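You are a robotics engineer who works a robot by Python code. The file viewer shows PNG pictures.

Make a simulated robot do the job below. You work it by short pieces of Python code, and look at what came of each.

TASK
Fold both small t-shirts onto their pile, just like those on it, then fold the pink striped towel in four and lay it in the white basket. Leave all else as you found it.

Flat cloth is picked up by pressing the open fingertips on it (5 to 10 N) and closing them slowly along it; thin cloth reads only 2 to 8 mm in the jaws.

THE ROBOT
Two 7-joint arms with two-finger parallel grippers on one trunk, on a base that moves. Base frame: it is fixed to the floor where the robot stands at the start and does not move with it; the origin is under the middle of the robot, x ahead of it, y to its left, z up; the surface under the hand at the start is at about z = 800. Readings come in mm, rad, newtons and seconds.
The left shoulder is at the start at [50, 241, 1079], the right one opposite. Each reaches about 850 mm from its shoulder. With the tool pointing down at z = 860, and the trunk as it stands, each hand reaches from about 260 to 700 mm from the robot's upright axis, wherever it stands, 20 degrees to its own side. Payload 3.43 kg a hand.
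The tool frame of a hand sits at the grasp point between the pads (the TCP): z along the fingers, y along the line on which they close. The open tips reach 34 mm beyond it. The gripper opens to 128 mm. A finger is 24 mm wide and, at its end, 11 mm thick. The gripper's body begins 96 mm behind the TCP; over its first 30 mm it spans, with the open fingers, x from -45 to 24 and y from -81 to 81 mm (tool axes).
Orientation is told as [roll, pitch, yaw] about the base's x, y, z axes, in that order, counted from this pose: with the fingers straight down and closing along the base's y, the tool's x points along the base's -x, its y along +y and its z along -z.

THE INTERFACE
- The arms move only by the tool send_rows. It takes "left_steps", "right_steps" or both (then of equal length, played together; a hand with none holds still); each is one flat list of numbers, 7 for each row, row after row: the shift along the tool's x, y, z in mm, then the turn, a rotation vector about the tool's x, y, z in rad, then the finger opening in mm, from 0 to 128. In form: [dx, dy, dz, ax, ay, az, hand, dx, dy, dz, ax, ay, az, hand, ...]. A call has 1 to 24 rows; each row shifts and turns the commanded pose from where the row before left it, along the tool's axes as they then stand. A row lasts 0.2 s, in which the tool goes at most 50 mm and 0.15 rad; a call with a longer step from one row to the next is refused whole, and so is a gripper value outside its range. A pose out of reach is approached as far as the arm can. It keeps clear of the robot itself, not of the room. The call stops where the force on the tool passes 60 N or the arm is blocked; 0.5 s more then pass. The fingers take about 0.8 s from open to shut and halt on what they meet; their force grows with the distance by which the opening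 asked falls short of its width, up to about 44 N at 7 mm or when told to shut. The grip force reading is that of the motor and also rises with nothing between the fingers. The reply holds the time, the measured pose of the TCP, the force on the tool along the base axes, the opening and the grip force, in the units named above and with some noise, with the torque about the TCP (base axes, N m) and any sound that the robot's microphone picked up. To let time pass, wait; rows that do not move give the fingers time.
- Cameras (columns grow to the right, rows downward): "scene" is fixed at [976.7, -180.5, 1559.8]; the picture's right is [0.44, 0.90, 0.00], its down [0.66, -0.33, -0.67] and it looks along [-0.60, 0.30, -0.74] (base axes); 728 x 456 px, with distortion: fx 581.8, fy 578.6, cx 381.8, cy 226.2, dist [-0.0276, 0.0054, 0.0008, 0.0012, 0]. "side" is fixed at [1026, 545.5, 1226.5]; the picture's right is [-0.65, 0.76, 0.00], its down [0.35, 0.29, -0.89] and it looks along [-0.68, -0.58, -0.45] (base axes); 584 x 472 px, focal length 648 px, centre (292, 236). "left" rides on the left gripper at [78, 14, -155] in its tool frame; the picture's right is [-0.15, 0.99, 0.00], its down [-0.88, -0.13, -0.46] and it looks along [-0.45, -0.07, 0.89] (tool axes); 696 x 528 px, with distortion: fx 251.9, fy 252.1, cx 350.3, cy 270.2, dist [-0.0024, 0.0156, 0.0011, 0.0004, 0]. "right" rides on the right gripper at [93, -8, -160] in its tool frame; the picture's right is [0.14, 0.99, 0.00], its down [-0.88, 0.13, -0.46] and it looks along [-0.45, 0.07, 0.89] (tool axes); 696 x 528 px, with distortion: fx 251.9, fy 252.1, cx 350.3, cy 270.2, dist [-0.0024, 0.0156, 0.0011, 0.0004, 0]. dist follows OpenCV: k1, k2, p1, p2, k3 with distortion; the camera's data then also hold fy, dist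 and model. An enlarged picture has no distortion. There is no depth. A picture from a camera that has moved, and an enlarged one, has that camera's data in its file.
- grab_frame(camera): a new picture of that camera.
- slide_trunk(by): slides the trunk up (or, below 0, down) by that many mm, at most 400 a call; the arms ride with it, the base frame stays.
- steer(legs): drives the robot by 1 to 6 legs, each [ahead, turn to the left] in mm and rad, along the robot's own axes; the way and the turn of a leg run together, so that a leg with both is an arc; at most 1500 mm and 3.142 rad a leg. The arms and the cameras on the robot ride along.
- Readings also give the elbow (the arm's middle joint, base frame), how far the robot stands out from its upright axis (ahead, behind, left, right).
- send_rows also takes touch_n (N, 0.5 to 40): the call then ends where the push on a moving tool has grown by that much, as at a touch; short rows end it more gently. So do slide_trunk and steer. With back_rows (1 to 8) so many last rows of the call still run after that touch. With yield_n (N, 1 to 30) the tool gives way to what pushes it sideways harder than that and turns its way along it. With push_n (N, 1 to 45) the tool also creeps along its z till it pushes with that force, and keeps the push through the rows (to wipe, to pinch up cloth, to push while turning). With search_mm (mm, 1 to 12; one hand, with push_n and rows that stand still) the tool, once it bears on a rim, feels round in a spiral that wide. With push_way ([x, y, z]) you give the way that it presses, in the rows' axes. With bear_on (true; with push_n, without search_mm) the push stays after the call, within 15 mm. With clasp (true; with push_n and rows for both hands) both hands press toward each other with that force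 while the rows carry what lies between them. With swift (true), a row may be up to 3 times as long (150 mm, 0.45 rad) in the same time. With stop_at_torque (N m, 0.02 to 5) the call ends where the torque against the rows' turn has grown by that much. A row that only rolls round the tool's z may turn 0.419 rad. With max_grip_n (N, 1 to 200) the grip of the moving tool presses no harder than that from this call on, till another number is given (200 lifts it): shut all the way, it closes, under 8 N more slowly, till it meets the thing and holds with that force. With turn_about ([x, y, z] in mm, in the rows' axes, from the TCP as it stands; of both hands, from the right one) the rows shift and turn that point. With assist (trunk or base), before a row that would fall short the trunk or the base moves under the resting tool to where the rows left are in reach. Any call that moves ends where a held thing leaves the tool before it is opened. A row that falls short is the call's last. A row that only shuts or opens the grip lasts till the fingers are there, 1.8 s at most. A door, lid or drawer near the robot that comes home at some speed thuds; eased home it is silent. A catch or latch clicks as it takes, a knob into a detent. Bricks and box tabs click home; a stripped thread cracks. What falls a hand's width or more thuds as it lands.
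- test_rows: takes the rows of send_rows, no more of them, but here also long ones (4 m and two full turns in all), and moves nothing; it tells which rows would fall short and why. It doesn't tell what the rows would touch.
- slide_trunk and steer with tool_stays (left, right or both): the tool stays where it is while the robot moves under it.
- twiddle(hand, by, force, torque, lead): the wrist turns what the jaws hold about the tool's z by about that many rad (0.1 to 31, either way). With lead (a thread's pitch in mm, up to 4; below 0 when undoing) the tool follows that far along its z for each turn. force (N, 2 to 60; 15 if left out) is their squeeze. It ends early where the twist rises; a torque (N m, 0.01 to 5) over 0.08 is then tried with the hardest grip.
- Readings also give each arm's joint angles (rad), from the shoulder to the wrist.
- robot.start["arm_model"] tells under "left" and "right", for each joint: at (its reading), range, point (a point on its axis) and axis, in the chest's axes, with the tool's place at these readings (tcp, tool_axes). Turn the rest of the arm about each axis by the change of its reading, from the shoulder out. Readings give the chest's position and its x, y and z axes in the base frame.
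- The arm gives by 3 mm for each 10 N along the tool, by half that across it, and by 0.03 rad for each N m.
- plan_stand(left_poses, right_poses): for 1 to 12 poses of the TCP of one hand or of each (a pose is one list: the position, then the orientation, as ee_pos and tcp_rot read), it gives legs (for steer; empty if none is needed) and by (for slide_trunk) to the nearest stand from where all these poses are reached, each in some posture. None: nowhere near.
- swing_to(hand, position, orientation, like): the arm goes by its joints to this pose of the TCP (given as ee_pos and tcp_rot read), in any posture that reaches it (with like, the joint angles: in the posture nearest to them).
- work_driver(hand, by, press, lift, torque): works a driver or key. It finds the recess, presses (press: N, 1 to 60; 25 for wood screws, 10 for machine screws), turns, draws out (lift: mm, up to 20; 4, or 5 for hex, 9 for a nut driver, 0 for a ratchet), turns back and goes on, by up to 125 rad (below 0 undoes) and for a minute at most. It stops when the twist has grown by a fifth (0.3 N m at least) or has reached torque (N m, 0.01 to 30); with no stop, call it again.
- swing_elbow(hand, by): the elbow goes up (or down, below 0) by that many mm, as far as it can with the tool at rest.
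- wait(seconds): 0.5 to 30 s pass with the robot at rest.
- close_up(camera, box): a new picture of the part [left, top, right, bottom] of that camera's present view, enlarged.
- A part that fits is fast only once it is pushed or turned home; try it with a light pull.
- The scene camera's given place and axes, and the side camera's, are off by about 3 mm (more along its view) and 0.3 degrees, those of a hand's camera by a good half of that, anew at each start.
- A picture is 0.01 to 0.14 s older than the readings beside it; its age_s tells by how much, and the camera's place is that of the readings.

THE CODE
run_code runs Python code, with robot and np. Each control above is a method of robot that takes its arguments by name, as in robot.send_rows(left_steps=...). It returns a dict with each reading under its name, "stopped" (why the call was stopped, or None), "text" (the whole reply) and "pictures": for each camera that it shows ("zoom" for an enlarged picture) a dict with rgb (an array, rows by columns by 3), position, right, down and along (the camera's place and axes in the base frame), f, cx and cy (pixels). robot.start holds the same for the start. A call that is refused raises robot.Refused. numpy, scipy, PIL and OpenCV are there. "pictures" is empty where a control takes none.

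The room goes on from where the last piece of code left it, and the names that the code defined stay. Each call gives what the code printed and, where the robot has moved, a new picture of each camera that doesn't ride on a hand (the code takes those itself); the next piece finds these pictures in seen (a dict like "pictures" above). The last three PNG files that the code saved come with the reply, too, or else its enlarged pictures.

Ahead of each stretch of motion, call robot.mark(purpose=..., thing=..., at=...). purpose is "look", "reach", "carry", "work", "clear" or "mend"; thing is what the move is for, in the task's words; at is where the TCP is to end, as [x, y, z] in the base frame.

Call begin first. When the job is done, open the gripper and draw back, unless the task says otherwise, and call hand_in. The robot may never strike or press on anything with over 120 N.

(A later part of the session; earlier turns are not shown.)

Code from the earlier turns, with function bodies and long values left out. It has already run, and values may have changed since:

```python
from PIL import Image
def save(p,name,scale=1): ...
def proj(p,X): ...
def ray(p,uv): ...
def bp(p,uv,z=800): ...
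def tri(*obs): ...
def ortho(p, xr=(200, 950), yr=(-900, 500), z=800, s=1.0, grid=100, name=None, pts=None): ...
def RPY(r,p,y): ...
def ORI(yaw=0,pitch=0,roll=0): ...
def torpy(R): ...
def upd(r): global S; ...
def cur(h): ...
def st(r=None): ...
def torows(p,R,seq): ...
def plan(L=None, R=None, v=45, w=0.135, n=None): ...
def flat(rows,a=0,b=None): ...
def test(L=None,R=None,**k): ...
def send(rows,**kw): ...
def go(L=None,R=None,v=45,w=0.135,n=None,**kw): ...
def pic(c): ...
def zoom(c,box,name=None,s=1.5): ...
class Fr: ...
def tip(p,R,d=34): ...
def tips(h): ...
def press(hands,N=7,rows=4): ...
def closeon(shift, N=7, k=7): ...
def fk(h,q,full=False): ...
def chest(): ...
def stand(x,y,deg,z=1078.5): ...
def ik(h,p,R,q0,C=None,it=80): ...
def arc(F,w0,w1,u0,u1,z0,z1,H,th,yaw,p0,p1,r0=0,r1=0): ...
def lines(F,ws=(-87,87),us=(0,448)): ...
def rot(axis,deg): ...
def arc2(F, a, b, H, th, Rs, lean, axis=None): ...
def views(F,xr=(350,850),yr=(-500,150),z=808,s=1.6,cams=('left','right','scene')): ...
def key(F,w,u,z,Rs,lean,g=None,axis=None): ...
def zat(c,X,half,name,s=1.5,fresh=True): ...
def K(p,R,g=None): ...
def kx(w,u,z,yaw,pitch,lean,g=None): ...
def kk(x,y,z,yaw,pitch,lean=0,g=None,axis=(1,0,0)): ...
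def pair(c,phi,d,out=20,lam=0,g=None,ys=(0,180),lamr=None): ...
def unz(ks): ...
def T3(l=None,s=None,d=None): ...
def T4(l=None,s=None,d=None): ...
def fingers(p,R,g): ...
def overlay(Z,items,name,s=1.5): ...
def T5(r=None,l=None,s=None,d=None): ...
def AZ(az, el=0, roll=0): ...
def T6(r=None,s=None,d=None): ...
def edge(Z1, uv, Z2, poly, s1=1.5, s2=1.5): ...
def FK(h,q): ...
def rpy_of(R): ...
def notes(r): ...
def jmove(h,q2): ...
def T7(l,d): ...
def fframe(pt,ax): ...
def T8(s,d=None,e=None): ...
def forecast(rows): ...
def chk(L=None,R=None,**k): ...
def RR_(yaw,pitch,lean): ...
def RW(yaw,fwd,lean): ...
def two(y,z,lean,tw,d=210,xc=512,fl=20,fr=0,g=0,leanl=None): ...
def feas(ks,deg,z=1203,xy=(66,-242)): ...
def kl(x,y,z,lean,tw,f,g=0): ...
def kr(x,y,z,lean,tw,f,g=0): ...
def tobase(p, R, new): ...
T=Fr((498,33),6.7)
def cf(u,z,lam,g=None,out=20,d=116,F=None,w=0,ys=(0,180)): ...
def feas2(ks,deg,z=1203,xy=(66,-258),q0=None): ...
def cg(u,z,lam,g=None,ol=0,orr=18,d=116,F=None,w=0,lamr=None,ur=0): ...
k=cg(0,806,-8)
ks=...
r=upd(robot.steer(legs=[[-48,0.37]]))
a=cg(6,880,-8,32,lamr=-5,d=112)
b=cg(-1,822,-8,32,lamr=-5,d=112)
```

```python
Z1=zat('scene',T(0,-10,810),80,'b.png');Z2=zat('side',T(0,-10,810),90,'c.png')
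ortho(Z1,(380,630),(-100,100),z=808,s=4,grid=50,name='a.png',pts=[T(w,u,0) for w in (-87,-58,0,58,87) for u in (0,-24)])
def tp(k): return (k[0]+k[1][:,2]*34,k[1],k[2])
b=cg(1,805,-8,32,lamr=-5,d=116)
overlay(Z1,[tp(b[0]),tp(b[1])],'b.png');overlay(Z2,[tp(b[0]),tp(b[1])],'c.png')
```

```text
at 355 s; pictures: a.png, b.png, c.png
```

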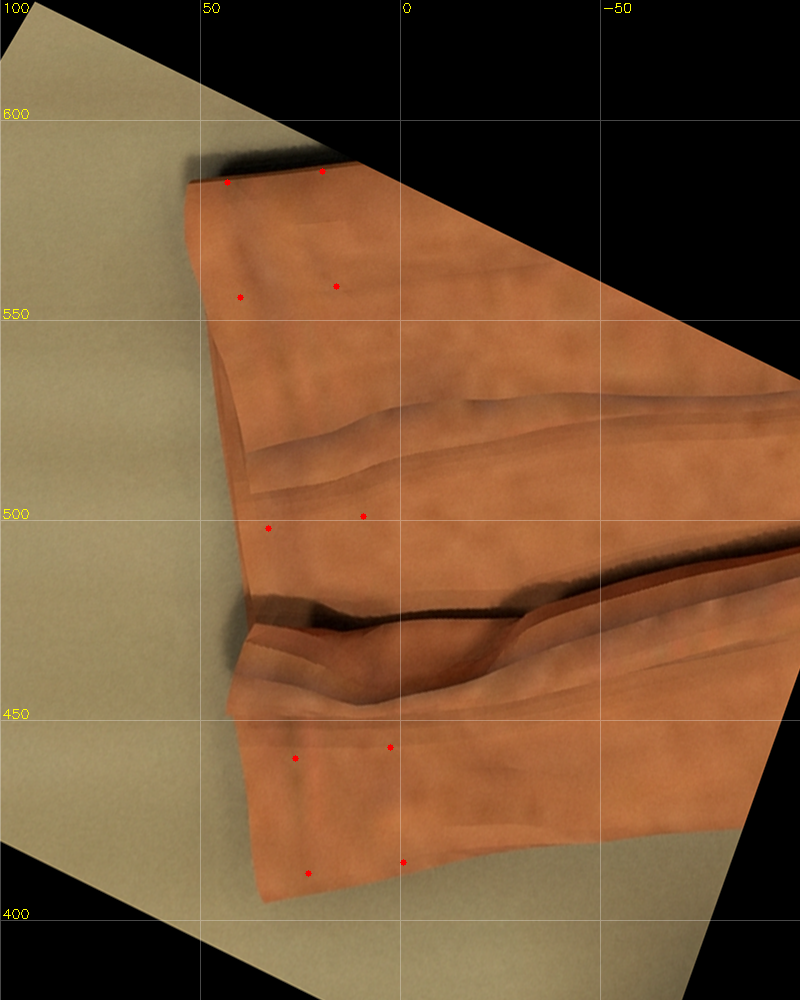

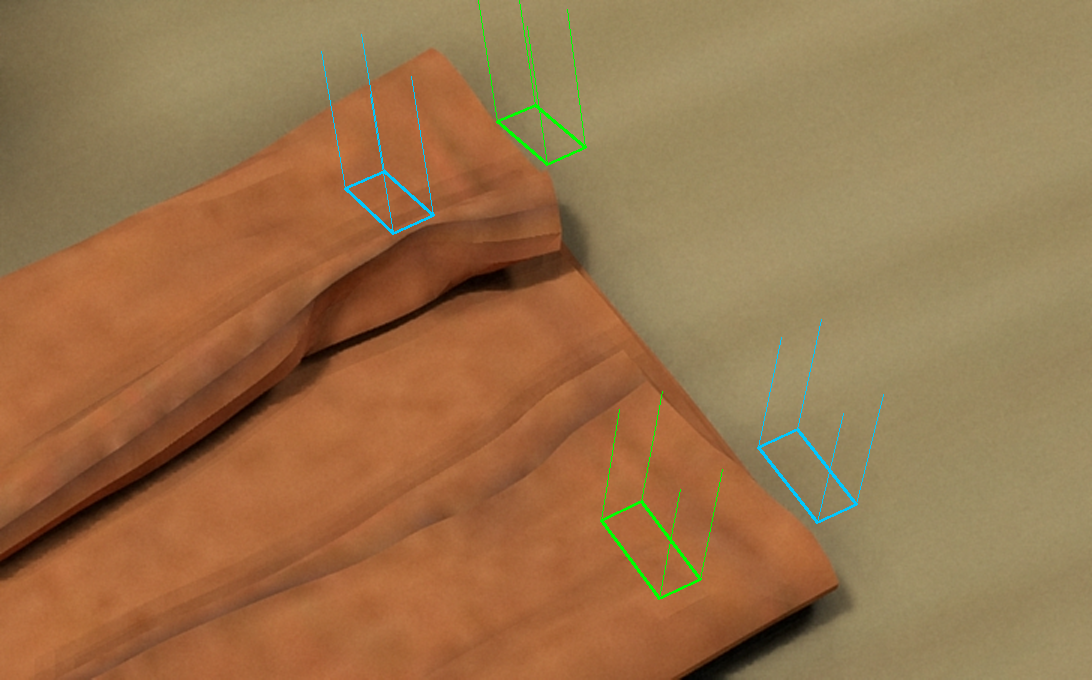

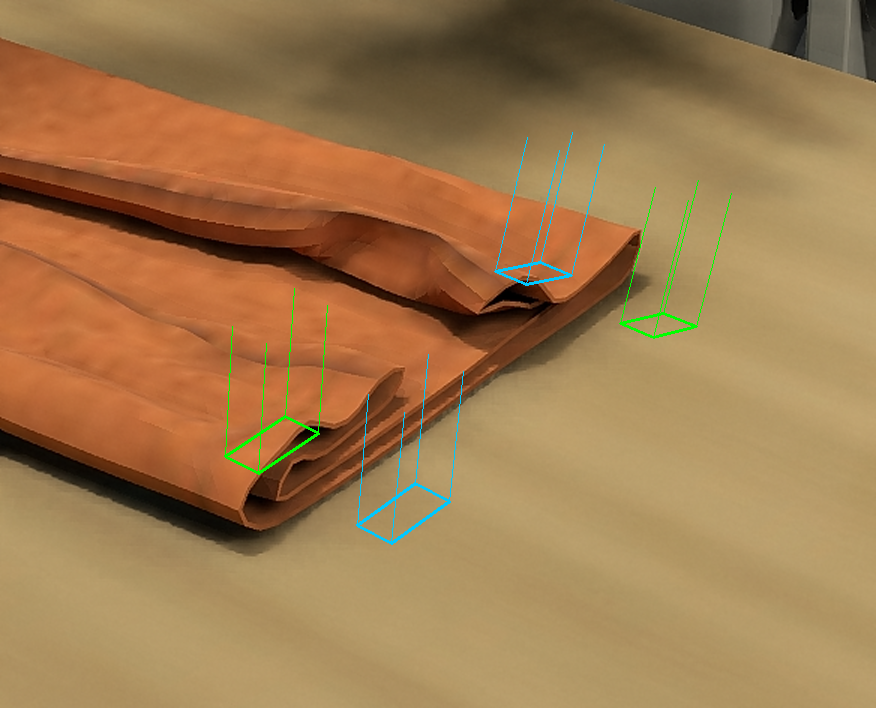

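```python
a=cg(6,868,-8,32,lamr=-5);b=cg(2,822,-8,32,lamr=-5);c=cg(1,810,-8,32,lamr=-5)
m=(K((505,85,895),ORI(165),32),K((400,-75,895),RW(-30,10,0),32))
L=[m[0],a[0],b[0],c[0]];R=[m[1],a[1],b[1],(c[1][0]+[0,0,2],c[1][1],32)]
if chk(L,R,n=[0,0,2,2]):
    r=go(L,R,n=[0,0,2,2]);notes(r);st()
    r=press(['left','right'],7);st();print(tips('left'),tips('right'))
    zat('side',T(0,-10,810),90,'c.png');zat('scene',T(0,-10,810),80,'b.png')
```

```text
17 rows; every row is in reach
   left lowest elbow (16, array([ 266.,  129., 1158.])) limit margin (np.float64(0.34), 'j4', 0) q end [ 1.45  0.09 -1.82  0.82 -1.34  1.25  0.32]
   right lowest elbow (16, array([ 440., -225., 1181.])) limit margin (np.float64(0.15), 'j2', 16) q end [ 1.53 -0.25 -1.99  1.22 -1.75  1.35 -1.23]
  ! left joints allow a turn about the tool's z of: [3.316, -2.793]
  ! right joints allow a turn about the tool's z of: [4.363, -1.745]
  ! stops so far: 2
t 358.6 stop None base [68.1, -258.0, 0.491] chest [66.5, -258.9, 1201.0]
  left [554.8  45.6 844.1] rpy [ 8.100e+00 -1.000e-01 -1.735e+02] F [-2.7  1.1  1.3] w 31.4 gf 0.1 elb [265.0, 128.0, 1154.0] q [ 1.43  0.09 -1.79  0.81 -1.37  1.26  0.31]
  right [428.8  28.9 843.9] rpy [ -5.4 -18.    8.4] F [-0.5 -0.6 -1. ] w 32.0 gf 0.0 elb [439.0, -225.0, 1179.0] q [ 1.52 -0.25 -1.98  1.22 -1.76  1.36 -1.24]
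t 359.6 stop None base [68.1, -258.0, 0.491] chest [66.3, -259.1, 1201.0]
  left [554.6  45.5 838.7] rpy [ 8.100e+00 -1.000e-01 -1.735e+02] F [-2.3  1.4  1.1] w 31.4 gf 0.2 elb [265.0, 127.0, 1151.0] q [ 1.42  0.08 -1.79  0.8  -1.38  1.26  0.31]
  right [430.9  29.1 838.5] rpy [ -5.5 -17.9   8.4] F [-1.7 -1.   4.7] w 32.0 gf 0.4 elb [439.0, -225.0, 1176.0] q [ 1.51 -0.26 -1.99  1.2  -1.76  1.35 -1.24]
[555.07470285  40.74503161 805.03748475] [441.65398137  27.39780091 806.29046099]
at 360 s; pictures: scene, side, c.png, b.png
```

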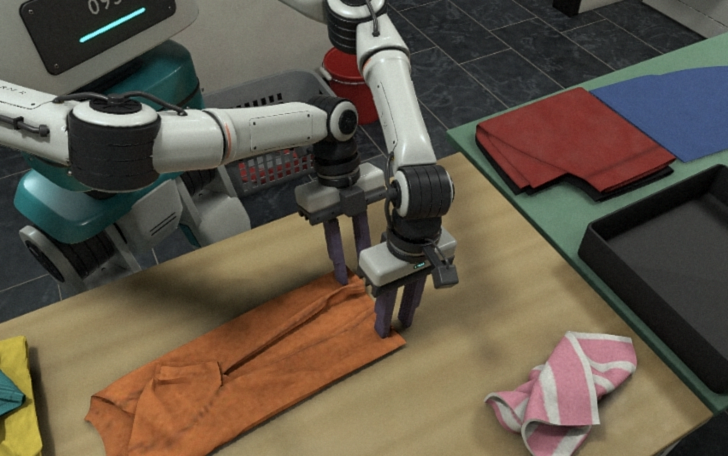

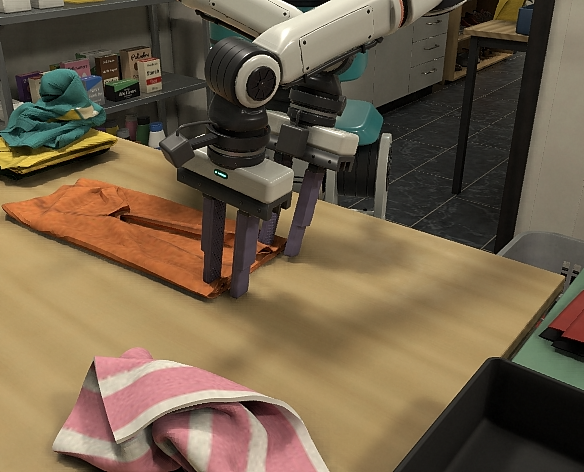

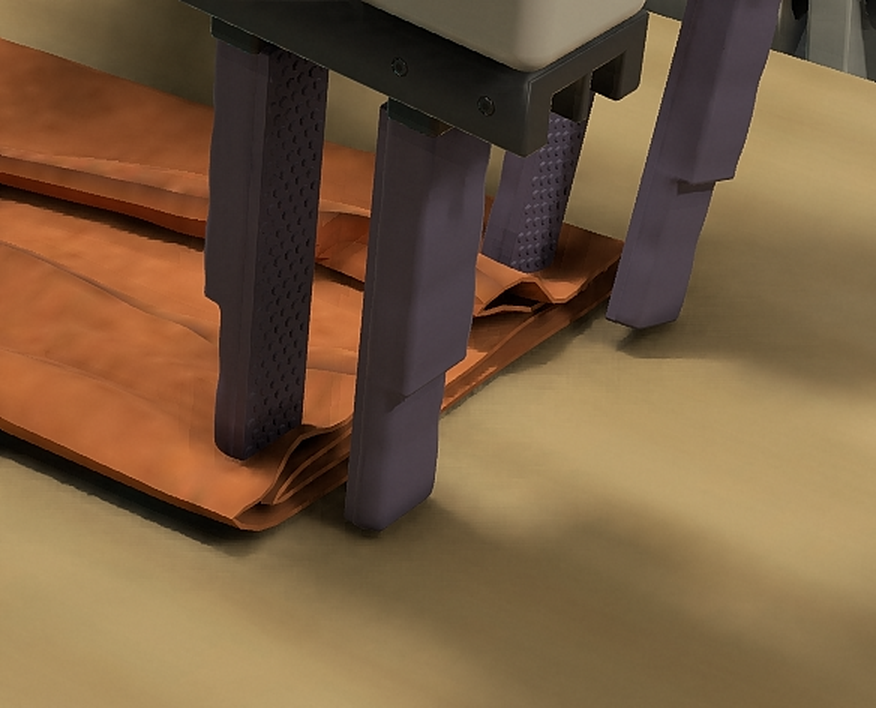

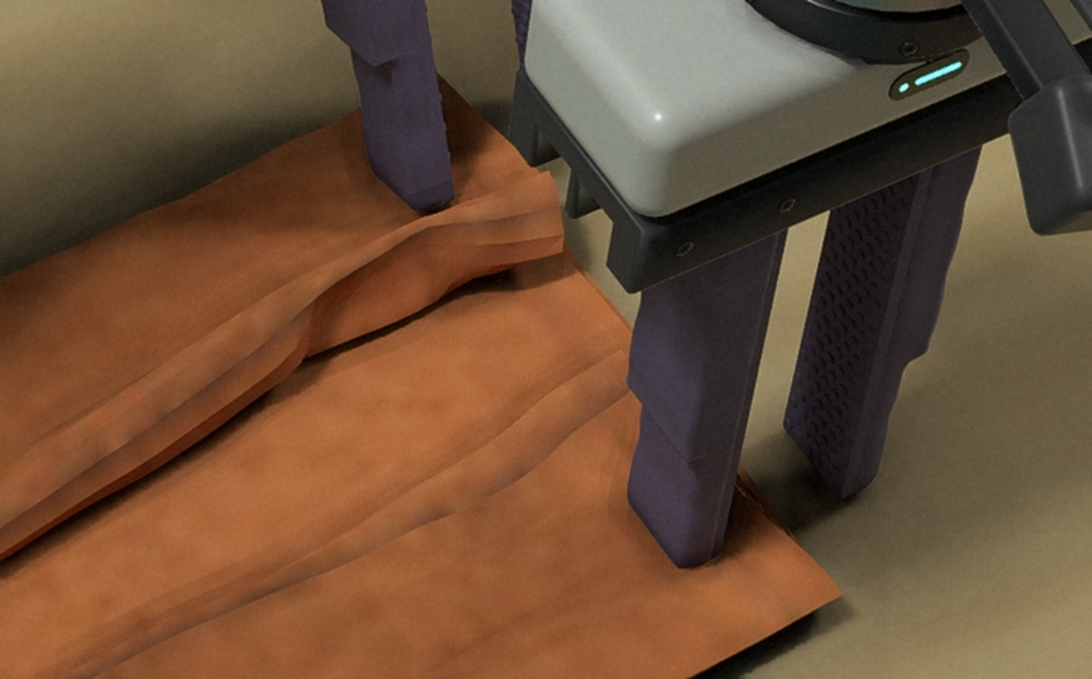

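```python
r=closeon({'left':13,'right':-13},7);notes(r);st();print(T.inv(tips('left')),T.inv(tips('right')))
zat('side',T(0,-10,810),90,'c.png');zat('scene',T(0,-10,810),80,'b.png')
```

```text
! left joints allow a turn about the tool's z of: [3.316, -2.618]
  ! right joints allow a turn about the tool's z of: [4.712, -1.745]
  ! stops so far: 2
t 361.6 stop None base [68.1, -258.0, 0.491] chest [65.6, -259.2, 1201.0]
  left [555.9  32.6 837.1] rpy [   8.     0.3 -173.3] F [-2.8  4.6  5.8] w 4.6 gf 9.7 elb [267.0, 122.0, 1150.0] q [ 1.42  0.06 -1.79  0.81 -1.39  1.24  0.34]
  right [432.5  16.8 839.5] rpy [ -5.1 -18.1   8.4] F [-1.6  3.2  5.9] w 3.6 gf 7.6 elb [449.0, -235.0, 1180.0] q [ 1.53 -0.21 -1.99  1.28 -1.78  1.35 -1.21]
[ 57.6 -11.9] [-56.3 -11.2]
at 362 s; pictures: scene, side, c.png, b.png
```

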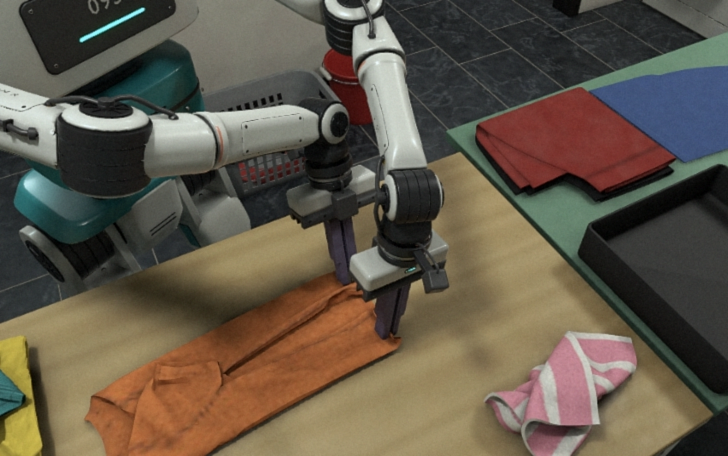

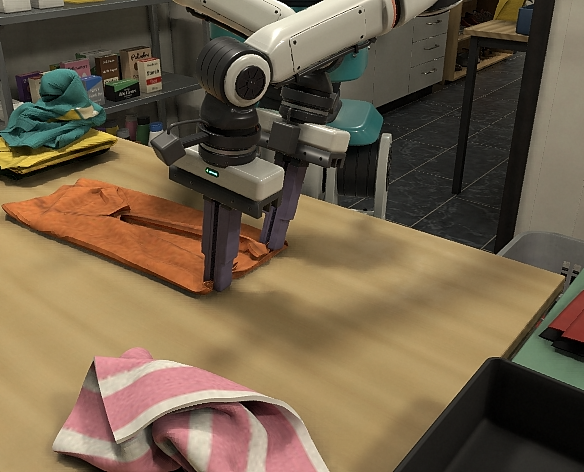

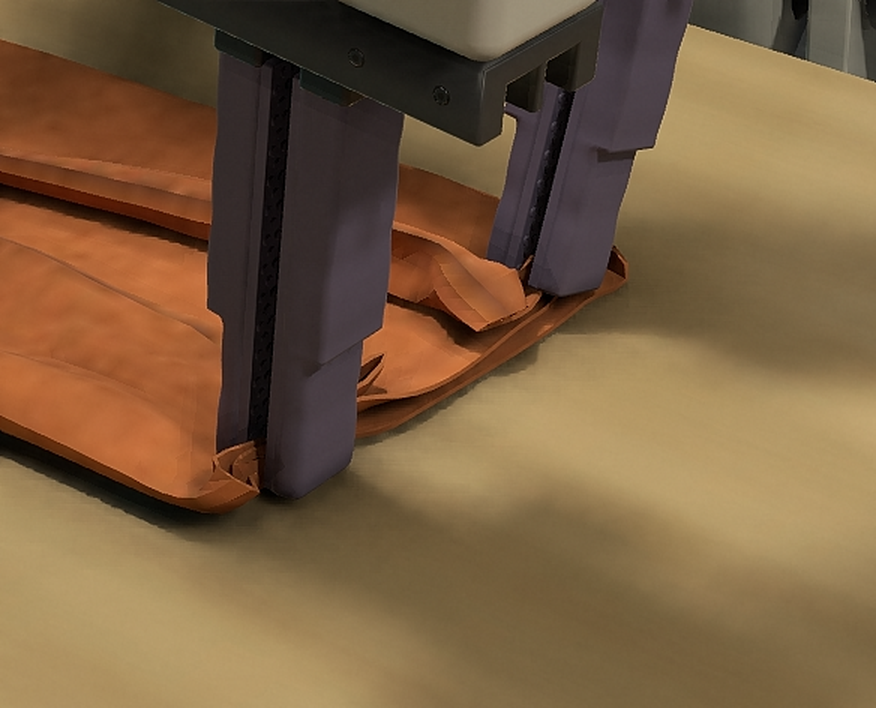

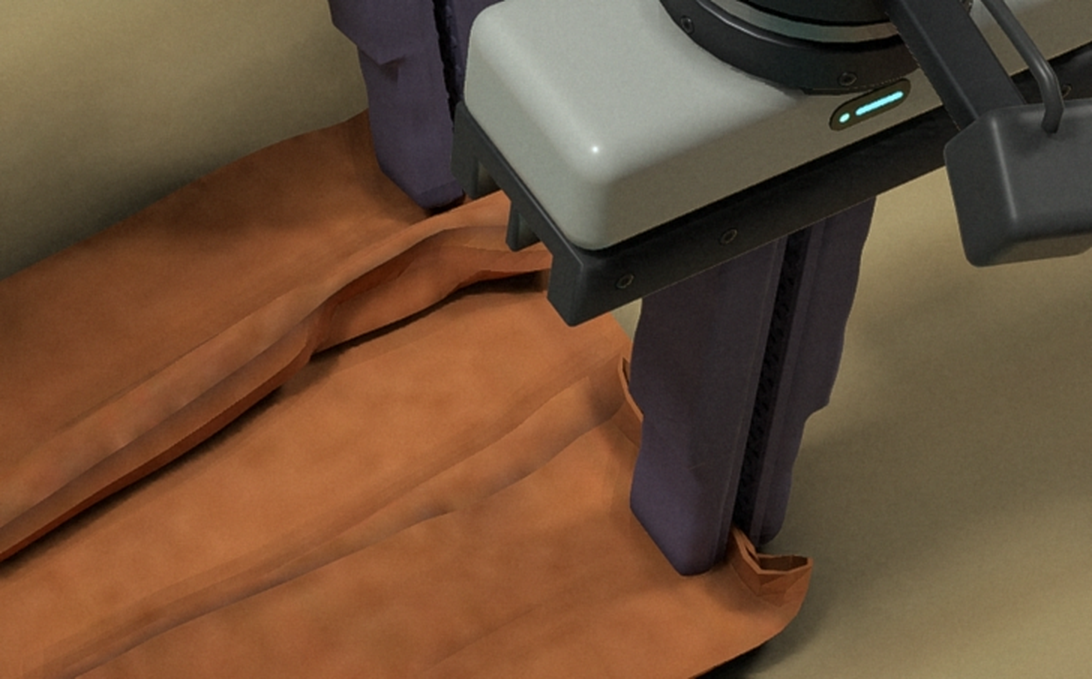

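```python
ks=[cg(-18,828,-8,lamr=-3,d=114),cg(-38,866,-8,lamr=2,d=114),cg(-75,920,-10,lamr=9,d=114),cg(-125,958,-13,lamr=15,d=114),cg(-170,975,-15,lamr=20,d=114)]
L,R=unz(ks)
if chk(L,R,v=32):
    robot.mark(purpose='work',thing='orange t-shirt',at=[float(v) for v in L[-1][0]])
    r=go(L,R,v=32);notes(r);st()
    zat('side',T(0,-170,880),170,'c.png')
```

```text
11 rows; every row is in reach
   left lowest elbow (0, array([ 267.,  125., 1164.])) limit margin (np.float64(0.27), 'j2', 10) q end [ 1.67 -0.14 -1.63  0.85 -1.23  1.43  0.6 ]
   right lowest elbow (0, array([ 460., -248., 1196.])) limit margin (np.float64(0.14), 'j4', 10) q end [ 1.88  0.71 -1.82  2.37 -1.89  1.22 -0.97]
  ! left joints allow a turn about the tool's z of: [3.491, -2.443]
  ! right joints allow a turn about the tool's z of: [4.363, -2.094]
  ! stops so far: 2
t 364.3 stop None base [68.1, -258.0, 0.491] chest [66.5, -258.7, 1201.0]
  left [ 575.2 -121.4 1004.7] rpy [  14.9   -0.5 -173.2] F [-3.9  1.8  0.2] w 4.6 gf 9.3 elb [295.0, 61.0, 1227.0] q [ 1.66 -0.15 -1.62  0.83 -1.24  1.44  0.59]
  right [ 453.1 -155.1 1002.5] rpy [ 20.4 -16.9   0.4] F [ 0.3  0.6 -0.6] w 2.0 gf 44.3 elb [523.0, -502.0, 1268.0] q [ 1.86  0.71 -1.81  2.37 -1.9   1.23 -0.98]
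at 365 s; pictures: scene, side, c.png
```

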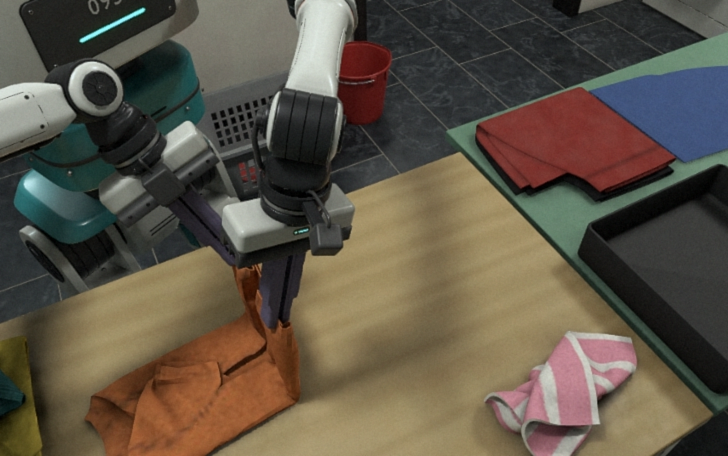

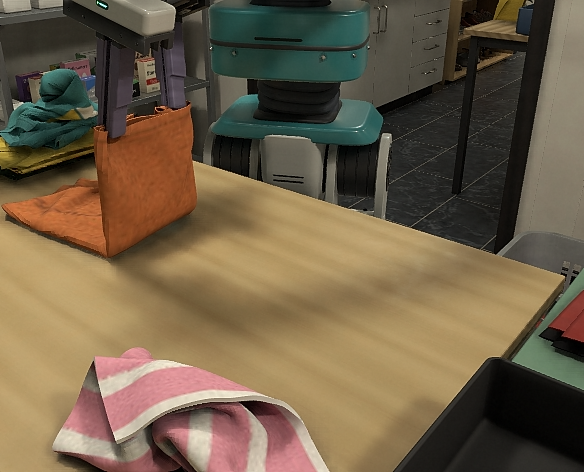

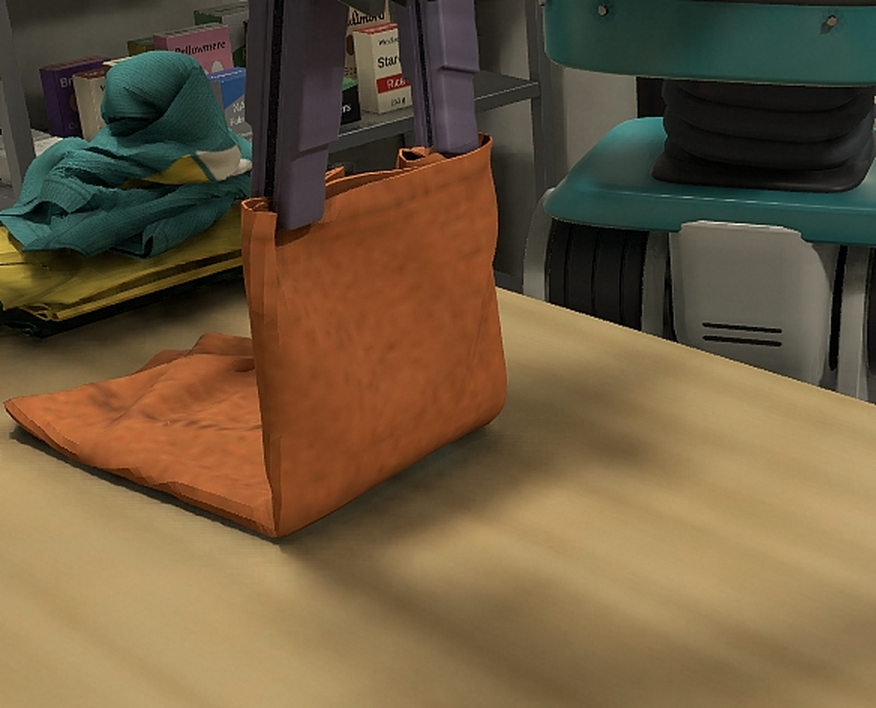

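```python
r=upd(robot.steer(legs=[[0,-0.87]],tool_stays='both'));notes(r);st();print(T.inv(tips('left')),T.inv(tips('right')))
ks=[cg(-230,975,-4,lamr=24,d=114),cg(-290,955,8,lamr=28,d=114),cg(-345,915,18,lamr=32,d=114),cg(-380,872,24,lamr=35,d=114),cg(-392,846,26,lamr=35,d=114)]
L,R=unz(ks);chk(L,R,v=32)
```

```text
! stops so far: 2
t 372.5 stop None base [62.7, -259.5, -0.404] chest [66.4, -258.9, 1200.6]
  left [ 577.6 -132.7 1004.1] rpy [  15.    -0.2 -174.3] F [ 0.2  1.  -0.2] w 4.6 gf 9.0 elb [408.0, 180.0, 1218.0] q [ 1.79  1.33 -1.72  1.98 -1.38  1.37  1.15]
  right [ 455.2 -164.4 1002.6] rpy [ 20.7 -17.   -1.2] F [ 1.1  0.1 -0.3] w 2.0 gf 43.4 elb [322.0, -537.0, 1251.0] q [ 1.74 -0.22 -1.66  1.62 -1.67  1.04 -1.68]
[  59.4 -182.7] [ -54.7 -180.4]
11 rows; every row is in reach
   left lowest elbow (10, array([ 473., -214., 1169.])) limit margin (np.float64(0.29), 'j6', 9) q end [ 1.49 -0.07 -1.94  0.68 -1.48  1.72  1.26]
   right lowest elbow (10, array([ 219., -727., 1132.])) limit margin (np.float64(0.29), 'j2', 0) q end [ 1.34  0.5  -1.74  1.72 -1.52  0.7  -2.46]
at 373 s; pictures: scene, side
```

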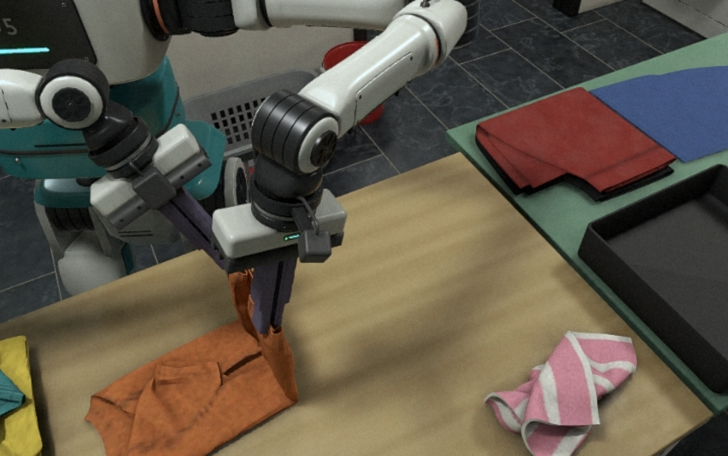

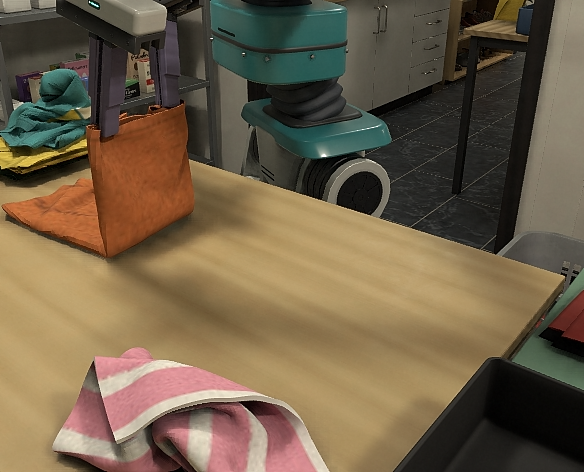

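```python
ks=[cg(-230,973,-4,lamr=21,d=114),cg(-290,953,8,lamr=23,d=114),cg(-343,913,18,lamr=25,d=114),cg(-376,872,24,lamr=27,d=114),cg(-386,846,27,lamr=27,d=114)]
L,R=unz(ks)
if chk(L,R,v=32):
    robot.mark(purpose='work',thing='orange t-shirt',at=[float(v) for v in L[-1][0]])
    r=go(L,R,v=32);notes(r);st()
    zat('side',T(0,-320,840),120,'c.png')
    p=pic('scene');ortho(p,(380,720),(-480,-100),z=820,s=2.4,grid=50,name='a.png',pts=lines(T,us=(-437,-200))+[T(w,-217,0) for w in(-60,-30,0,30,60)])
    save(pic('left'),'b.png')
```

```text
11 rows; every row is in reach
   left lowest elbow (10, array([ 474., -212., 1169.])) limit margin (np.float64(0.28), 'j6', 10) q end [ 1.49 -0.06 -1.94  0.69 -1.48  1.73  1.26]
   right lowest elbow (10, array([ 241., -712., 1158.])) limit margin (np.float64(0.27), 'j2', 0) q end [ 1.44  0.41 -1.82  1.76 -1.69  0.74 -2.23]
  ! left joints allow a turn about the tool's z of: [4.189, -1.745]
  ! right joints allow a turn about the tool's z of: [5.934, -0.698]
  ! stops so far: 2
t 375.5 stop None base [62.7, -259.5, -0.404] chest [66.4, -258.6, 1201.3]
  left [ 601.3 -358.3  876.2] rpy [ -26.8   -0.2 -173.1] F [-1.4  4.3 -0.5] w 4.6 gf 9.4 elb [475.0, -211.0, 1169.0] q [ 1.49 -0.06 -1.93  0.69 -1.48  1.73  1.26]
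  right [ 477.  -373.2  874.6] rpy [ 28.  -16.2  -1.6] F [0.6 1.5 2.4] w 2.0 gf 43.7 elb [240.0, -713.0, 1155.0] q [ 1.43  0.42 -1.81  1.77 -1.7   0.75 -2.23]
at 376 s; pictures: scene, side, c.png, a.png, b.png
```

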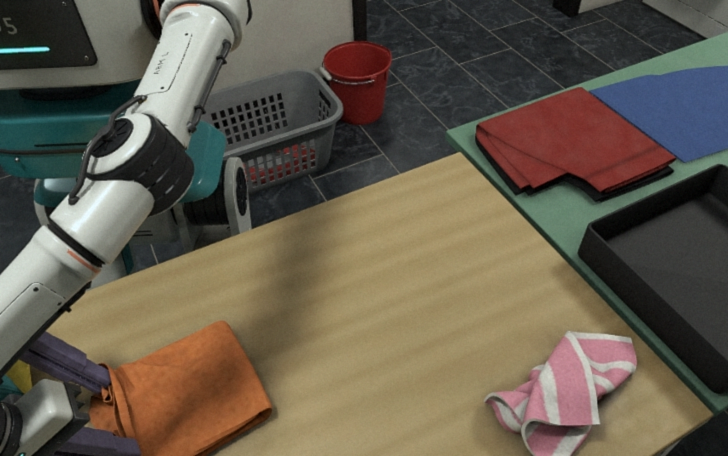

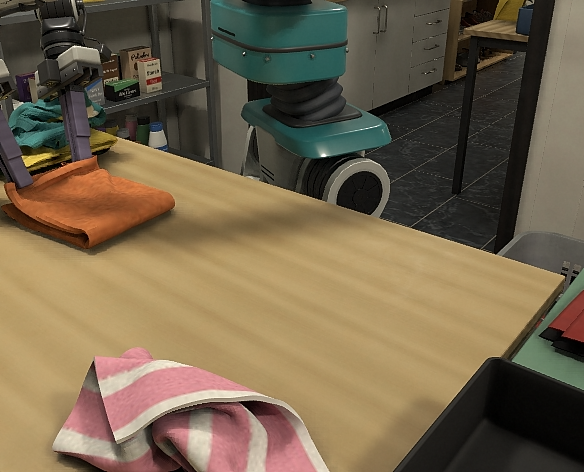

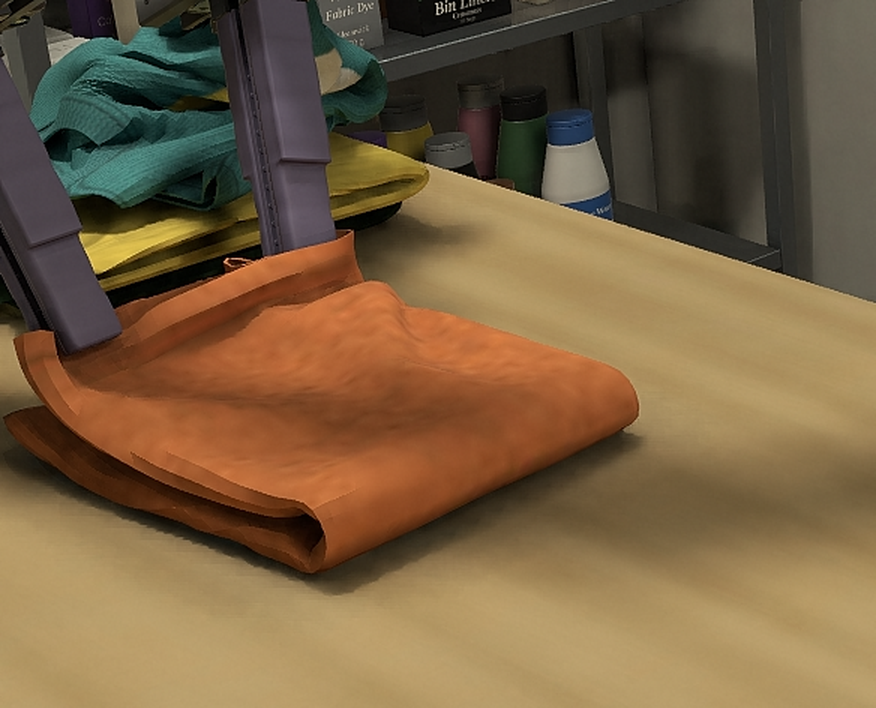

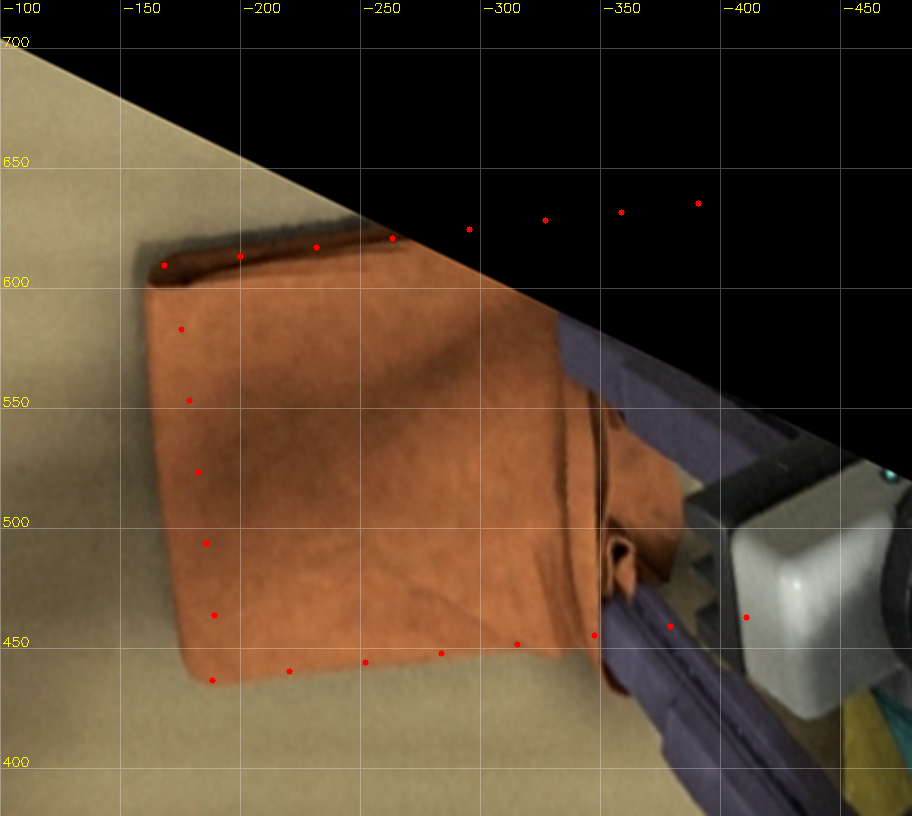

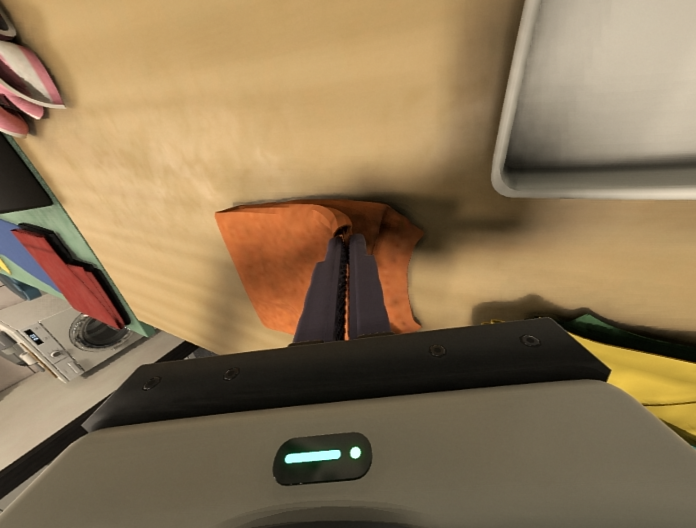

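```python
ks=[cg(-398,843,25,lamr=22,d=114),cg(-406,843,22,30,lamr=18,d=114),cg(-432,838,10,30,lamr=5,d=114),cg(-440,865,4,30,lamr=0,d=120),cg(-425,935,0,30,lamr=0,d=170)]
L,R=unz(ks)
if chk(L,R,n=[2,3,3,2,2]):
    robot.mark(purpose='clear',thing='orange t-shirt',at=[float(v) for v in L[-1][0]])
    r=go(L,R,n=[2,3,3,2,2]);notes(r);st()
    zat('side',T(0,-320,840),120,'c.png')
    p=pic('scene');ortho(p,(380,720),(-480,-100),z=825,s=2.4,grid=50,name='a.png',pts=lines(T,us=(-437,-200))+[T(w,-217,0) for w in(-60,-30,0,30,60)])
    a=pic('left')['rgb'];b=pic('right')['rgb'];Image.fromarray(np.hstack([a,b]).astype(np.uint8)).save('b.png')
```

```text
12 rows; every row is in reach
   left lowest elbow (1, array([ 471., -217., 1167.])) limit margin (np.float64(0.29), 'j6', 0) q end [ 1.67  0.31 -1.74  1.15 -1.42  1.48  1.34]
   right lowest elbow (0, array([ 243., -710., 1161.])) limit margin (np.float64(0.56), 'j4', 11) q end [ 1.77  0.28 -1.8   1.96 -1.75  1.21 -1.93]
  ! left joints allow a turn about the tool's z of: [4.363, -1.571]
  ! right joints allow a turn about the tool's z of: [5.236, -1.047]
  ! stops so far: 2
t 378.5 stop None base [62.7, -259.6, -0.404] chest [66.6, -259.1, 1200.4]
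  left [ 632.  -380.8  969.9] rpy [-3.000e-01 -1.000e-01 -1.737e+02] F [ 1.   2.5 -1.3] w 29.4 gf 0.0 elb [512.0, -107.0, 1228.0] q [ 1.68  0.3  -1.74  1.14 -1.42  1.49  1.33]
  right [ 453.8 -400.2  968. ] rpy [  0.2 -17.9   6.6] F [ 1.5  0.7 -0.5] w 30.0 gf 0.0 elb [266.0, -678.0, 1261.0] q [ 1.78  0.28 -1.81  1.95 -1.74  1.2  -1.94]
at 379 s; pictures: scene, side, c.png, a.png, b.png
```

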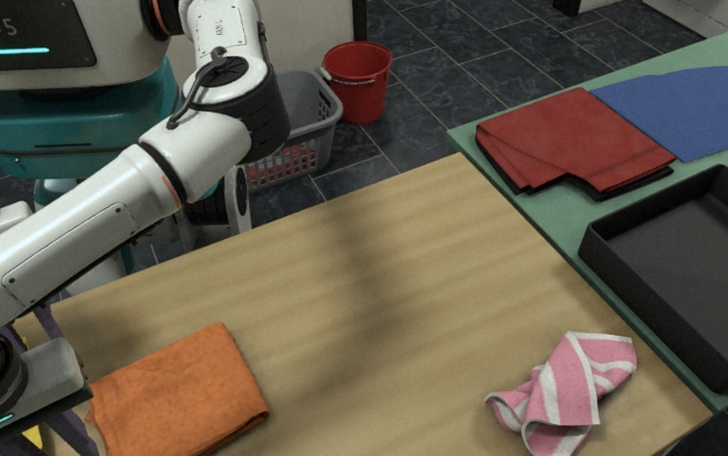

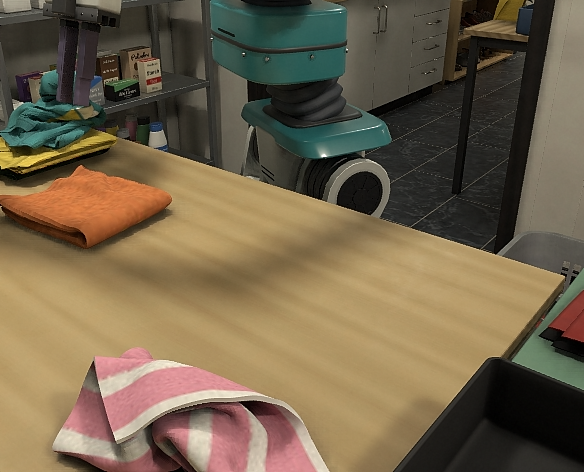

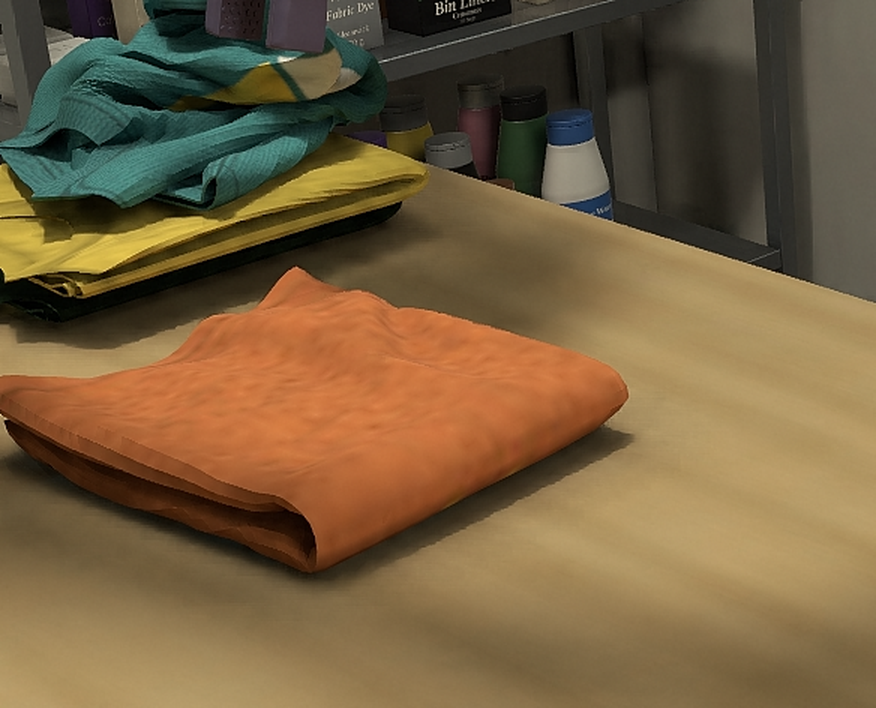

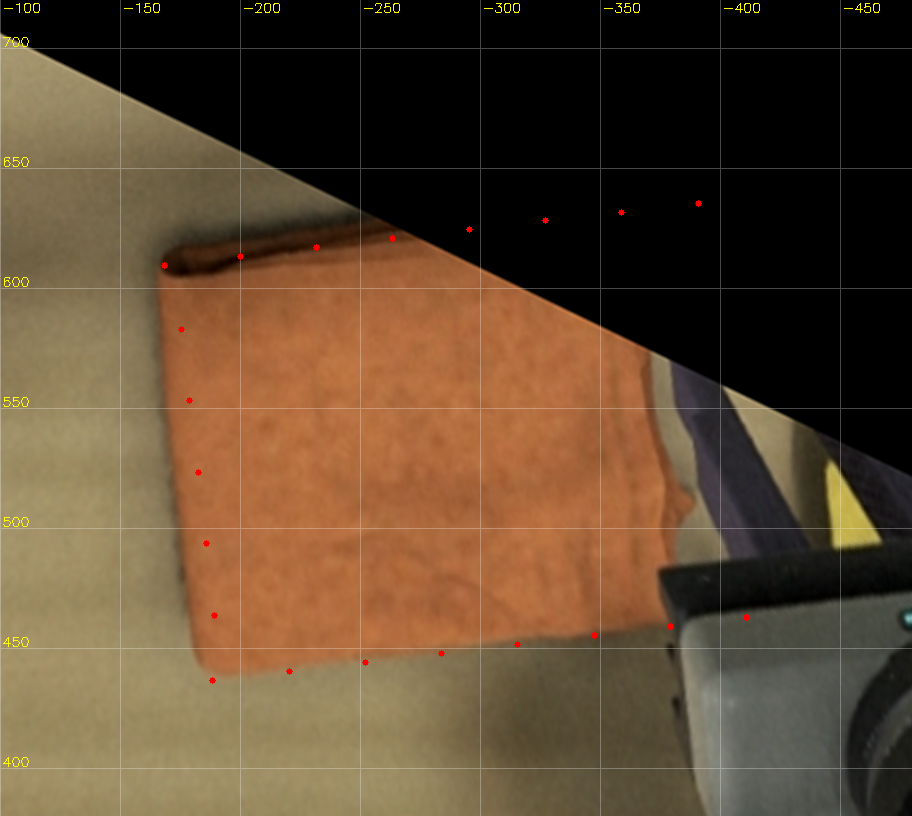

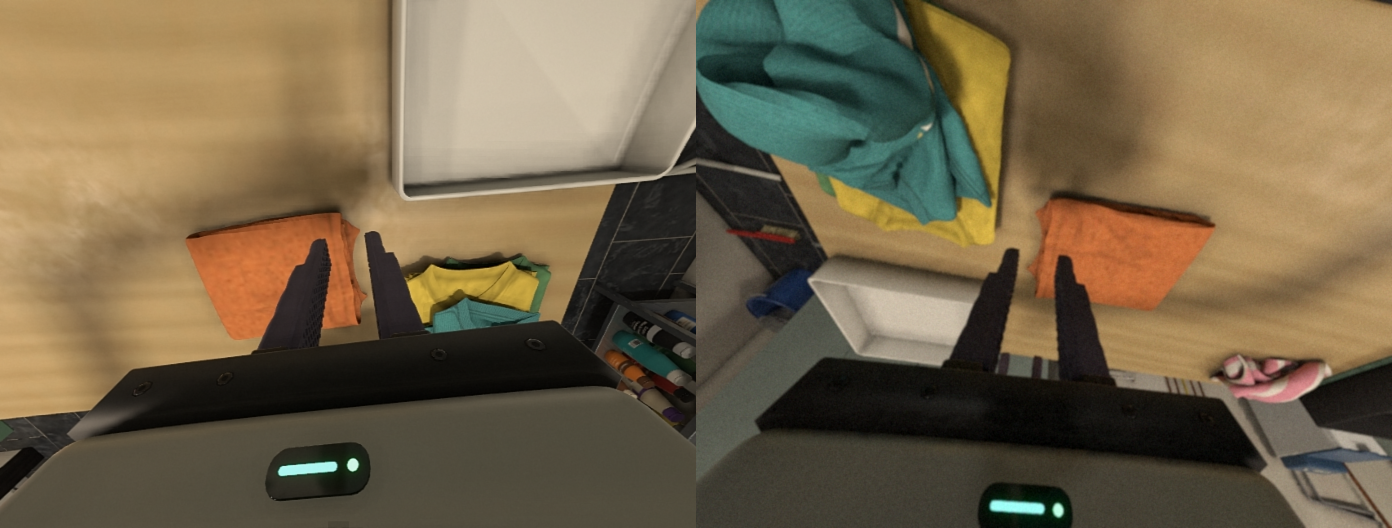

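```python
X=(490,-560,860)
ZR=zat('right',X,150,'a.png');ZL=zat('left',(520,-560,850),110,'b.png');ZS=zat('side',(470,-540,870),70,'c.png')
```

```text
at 379 s; pictures: a.png, b.png, c.png
```

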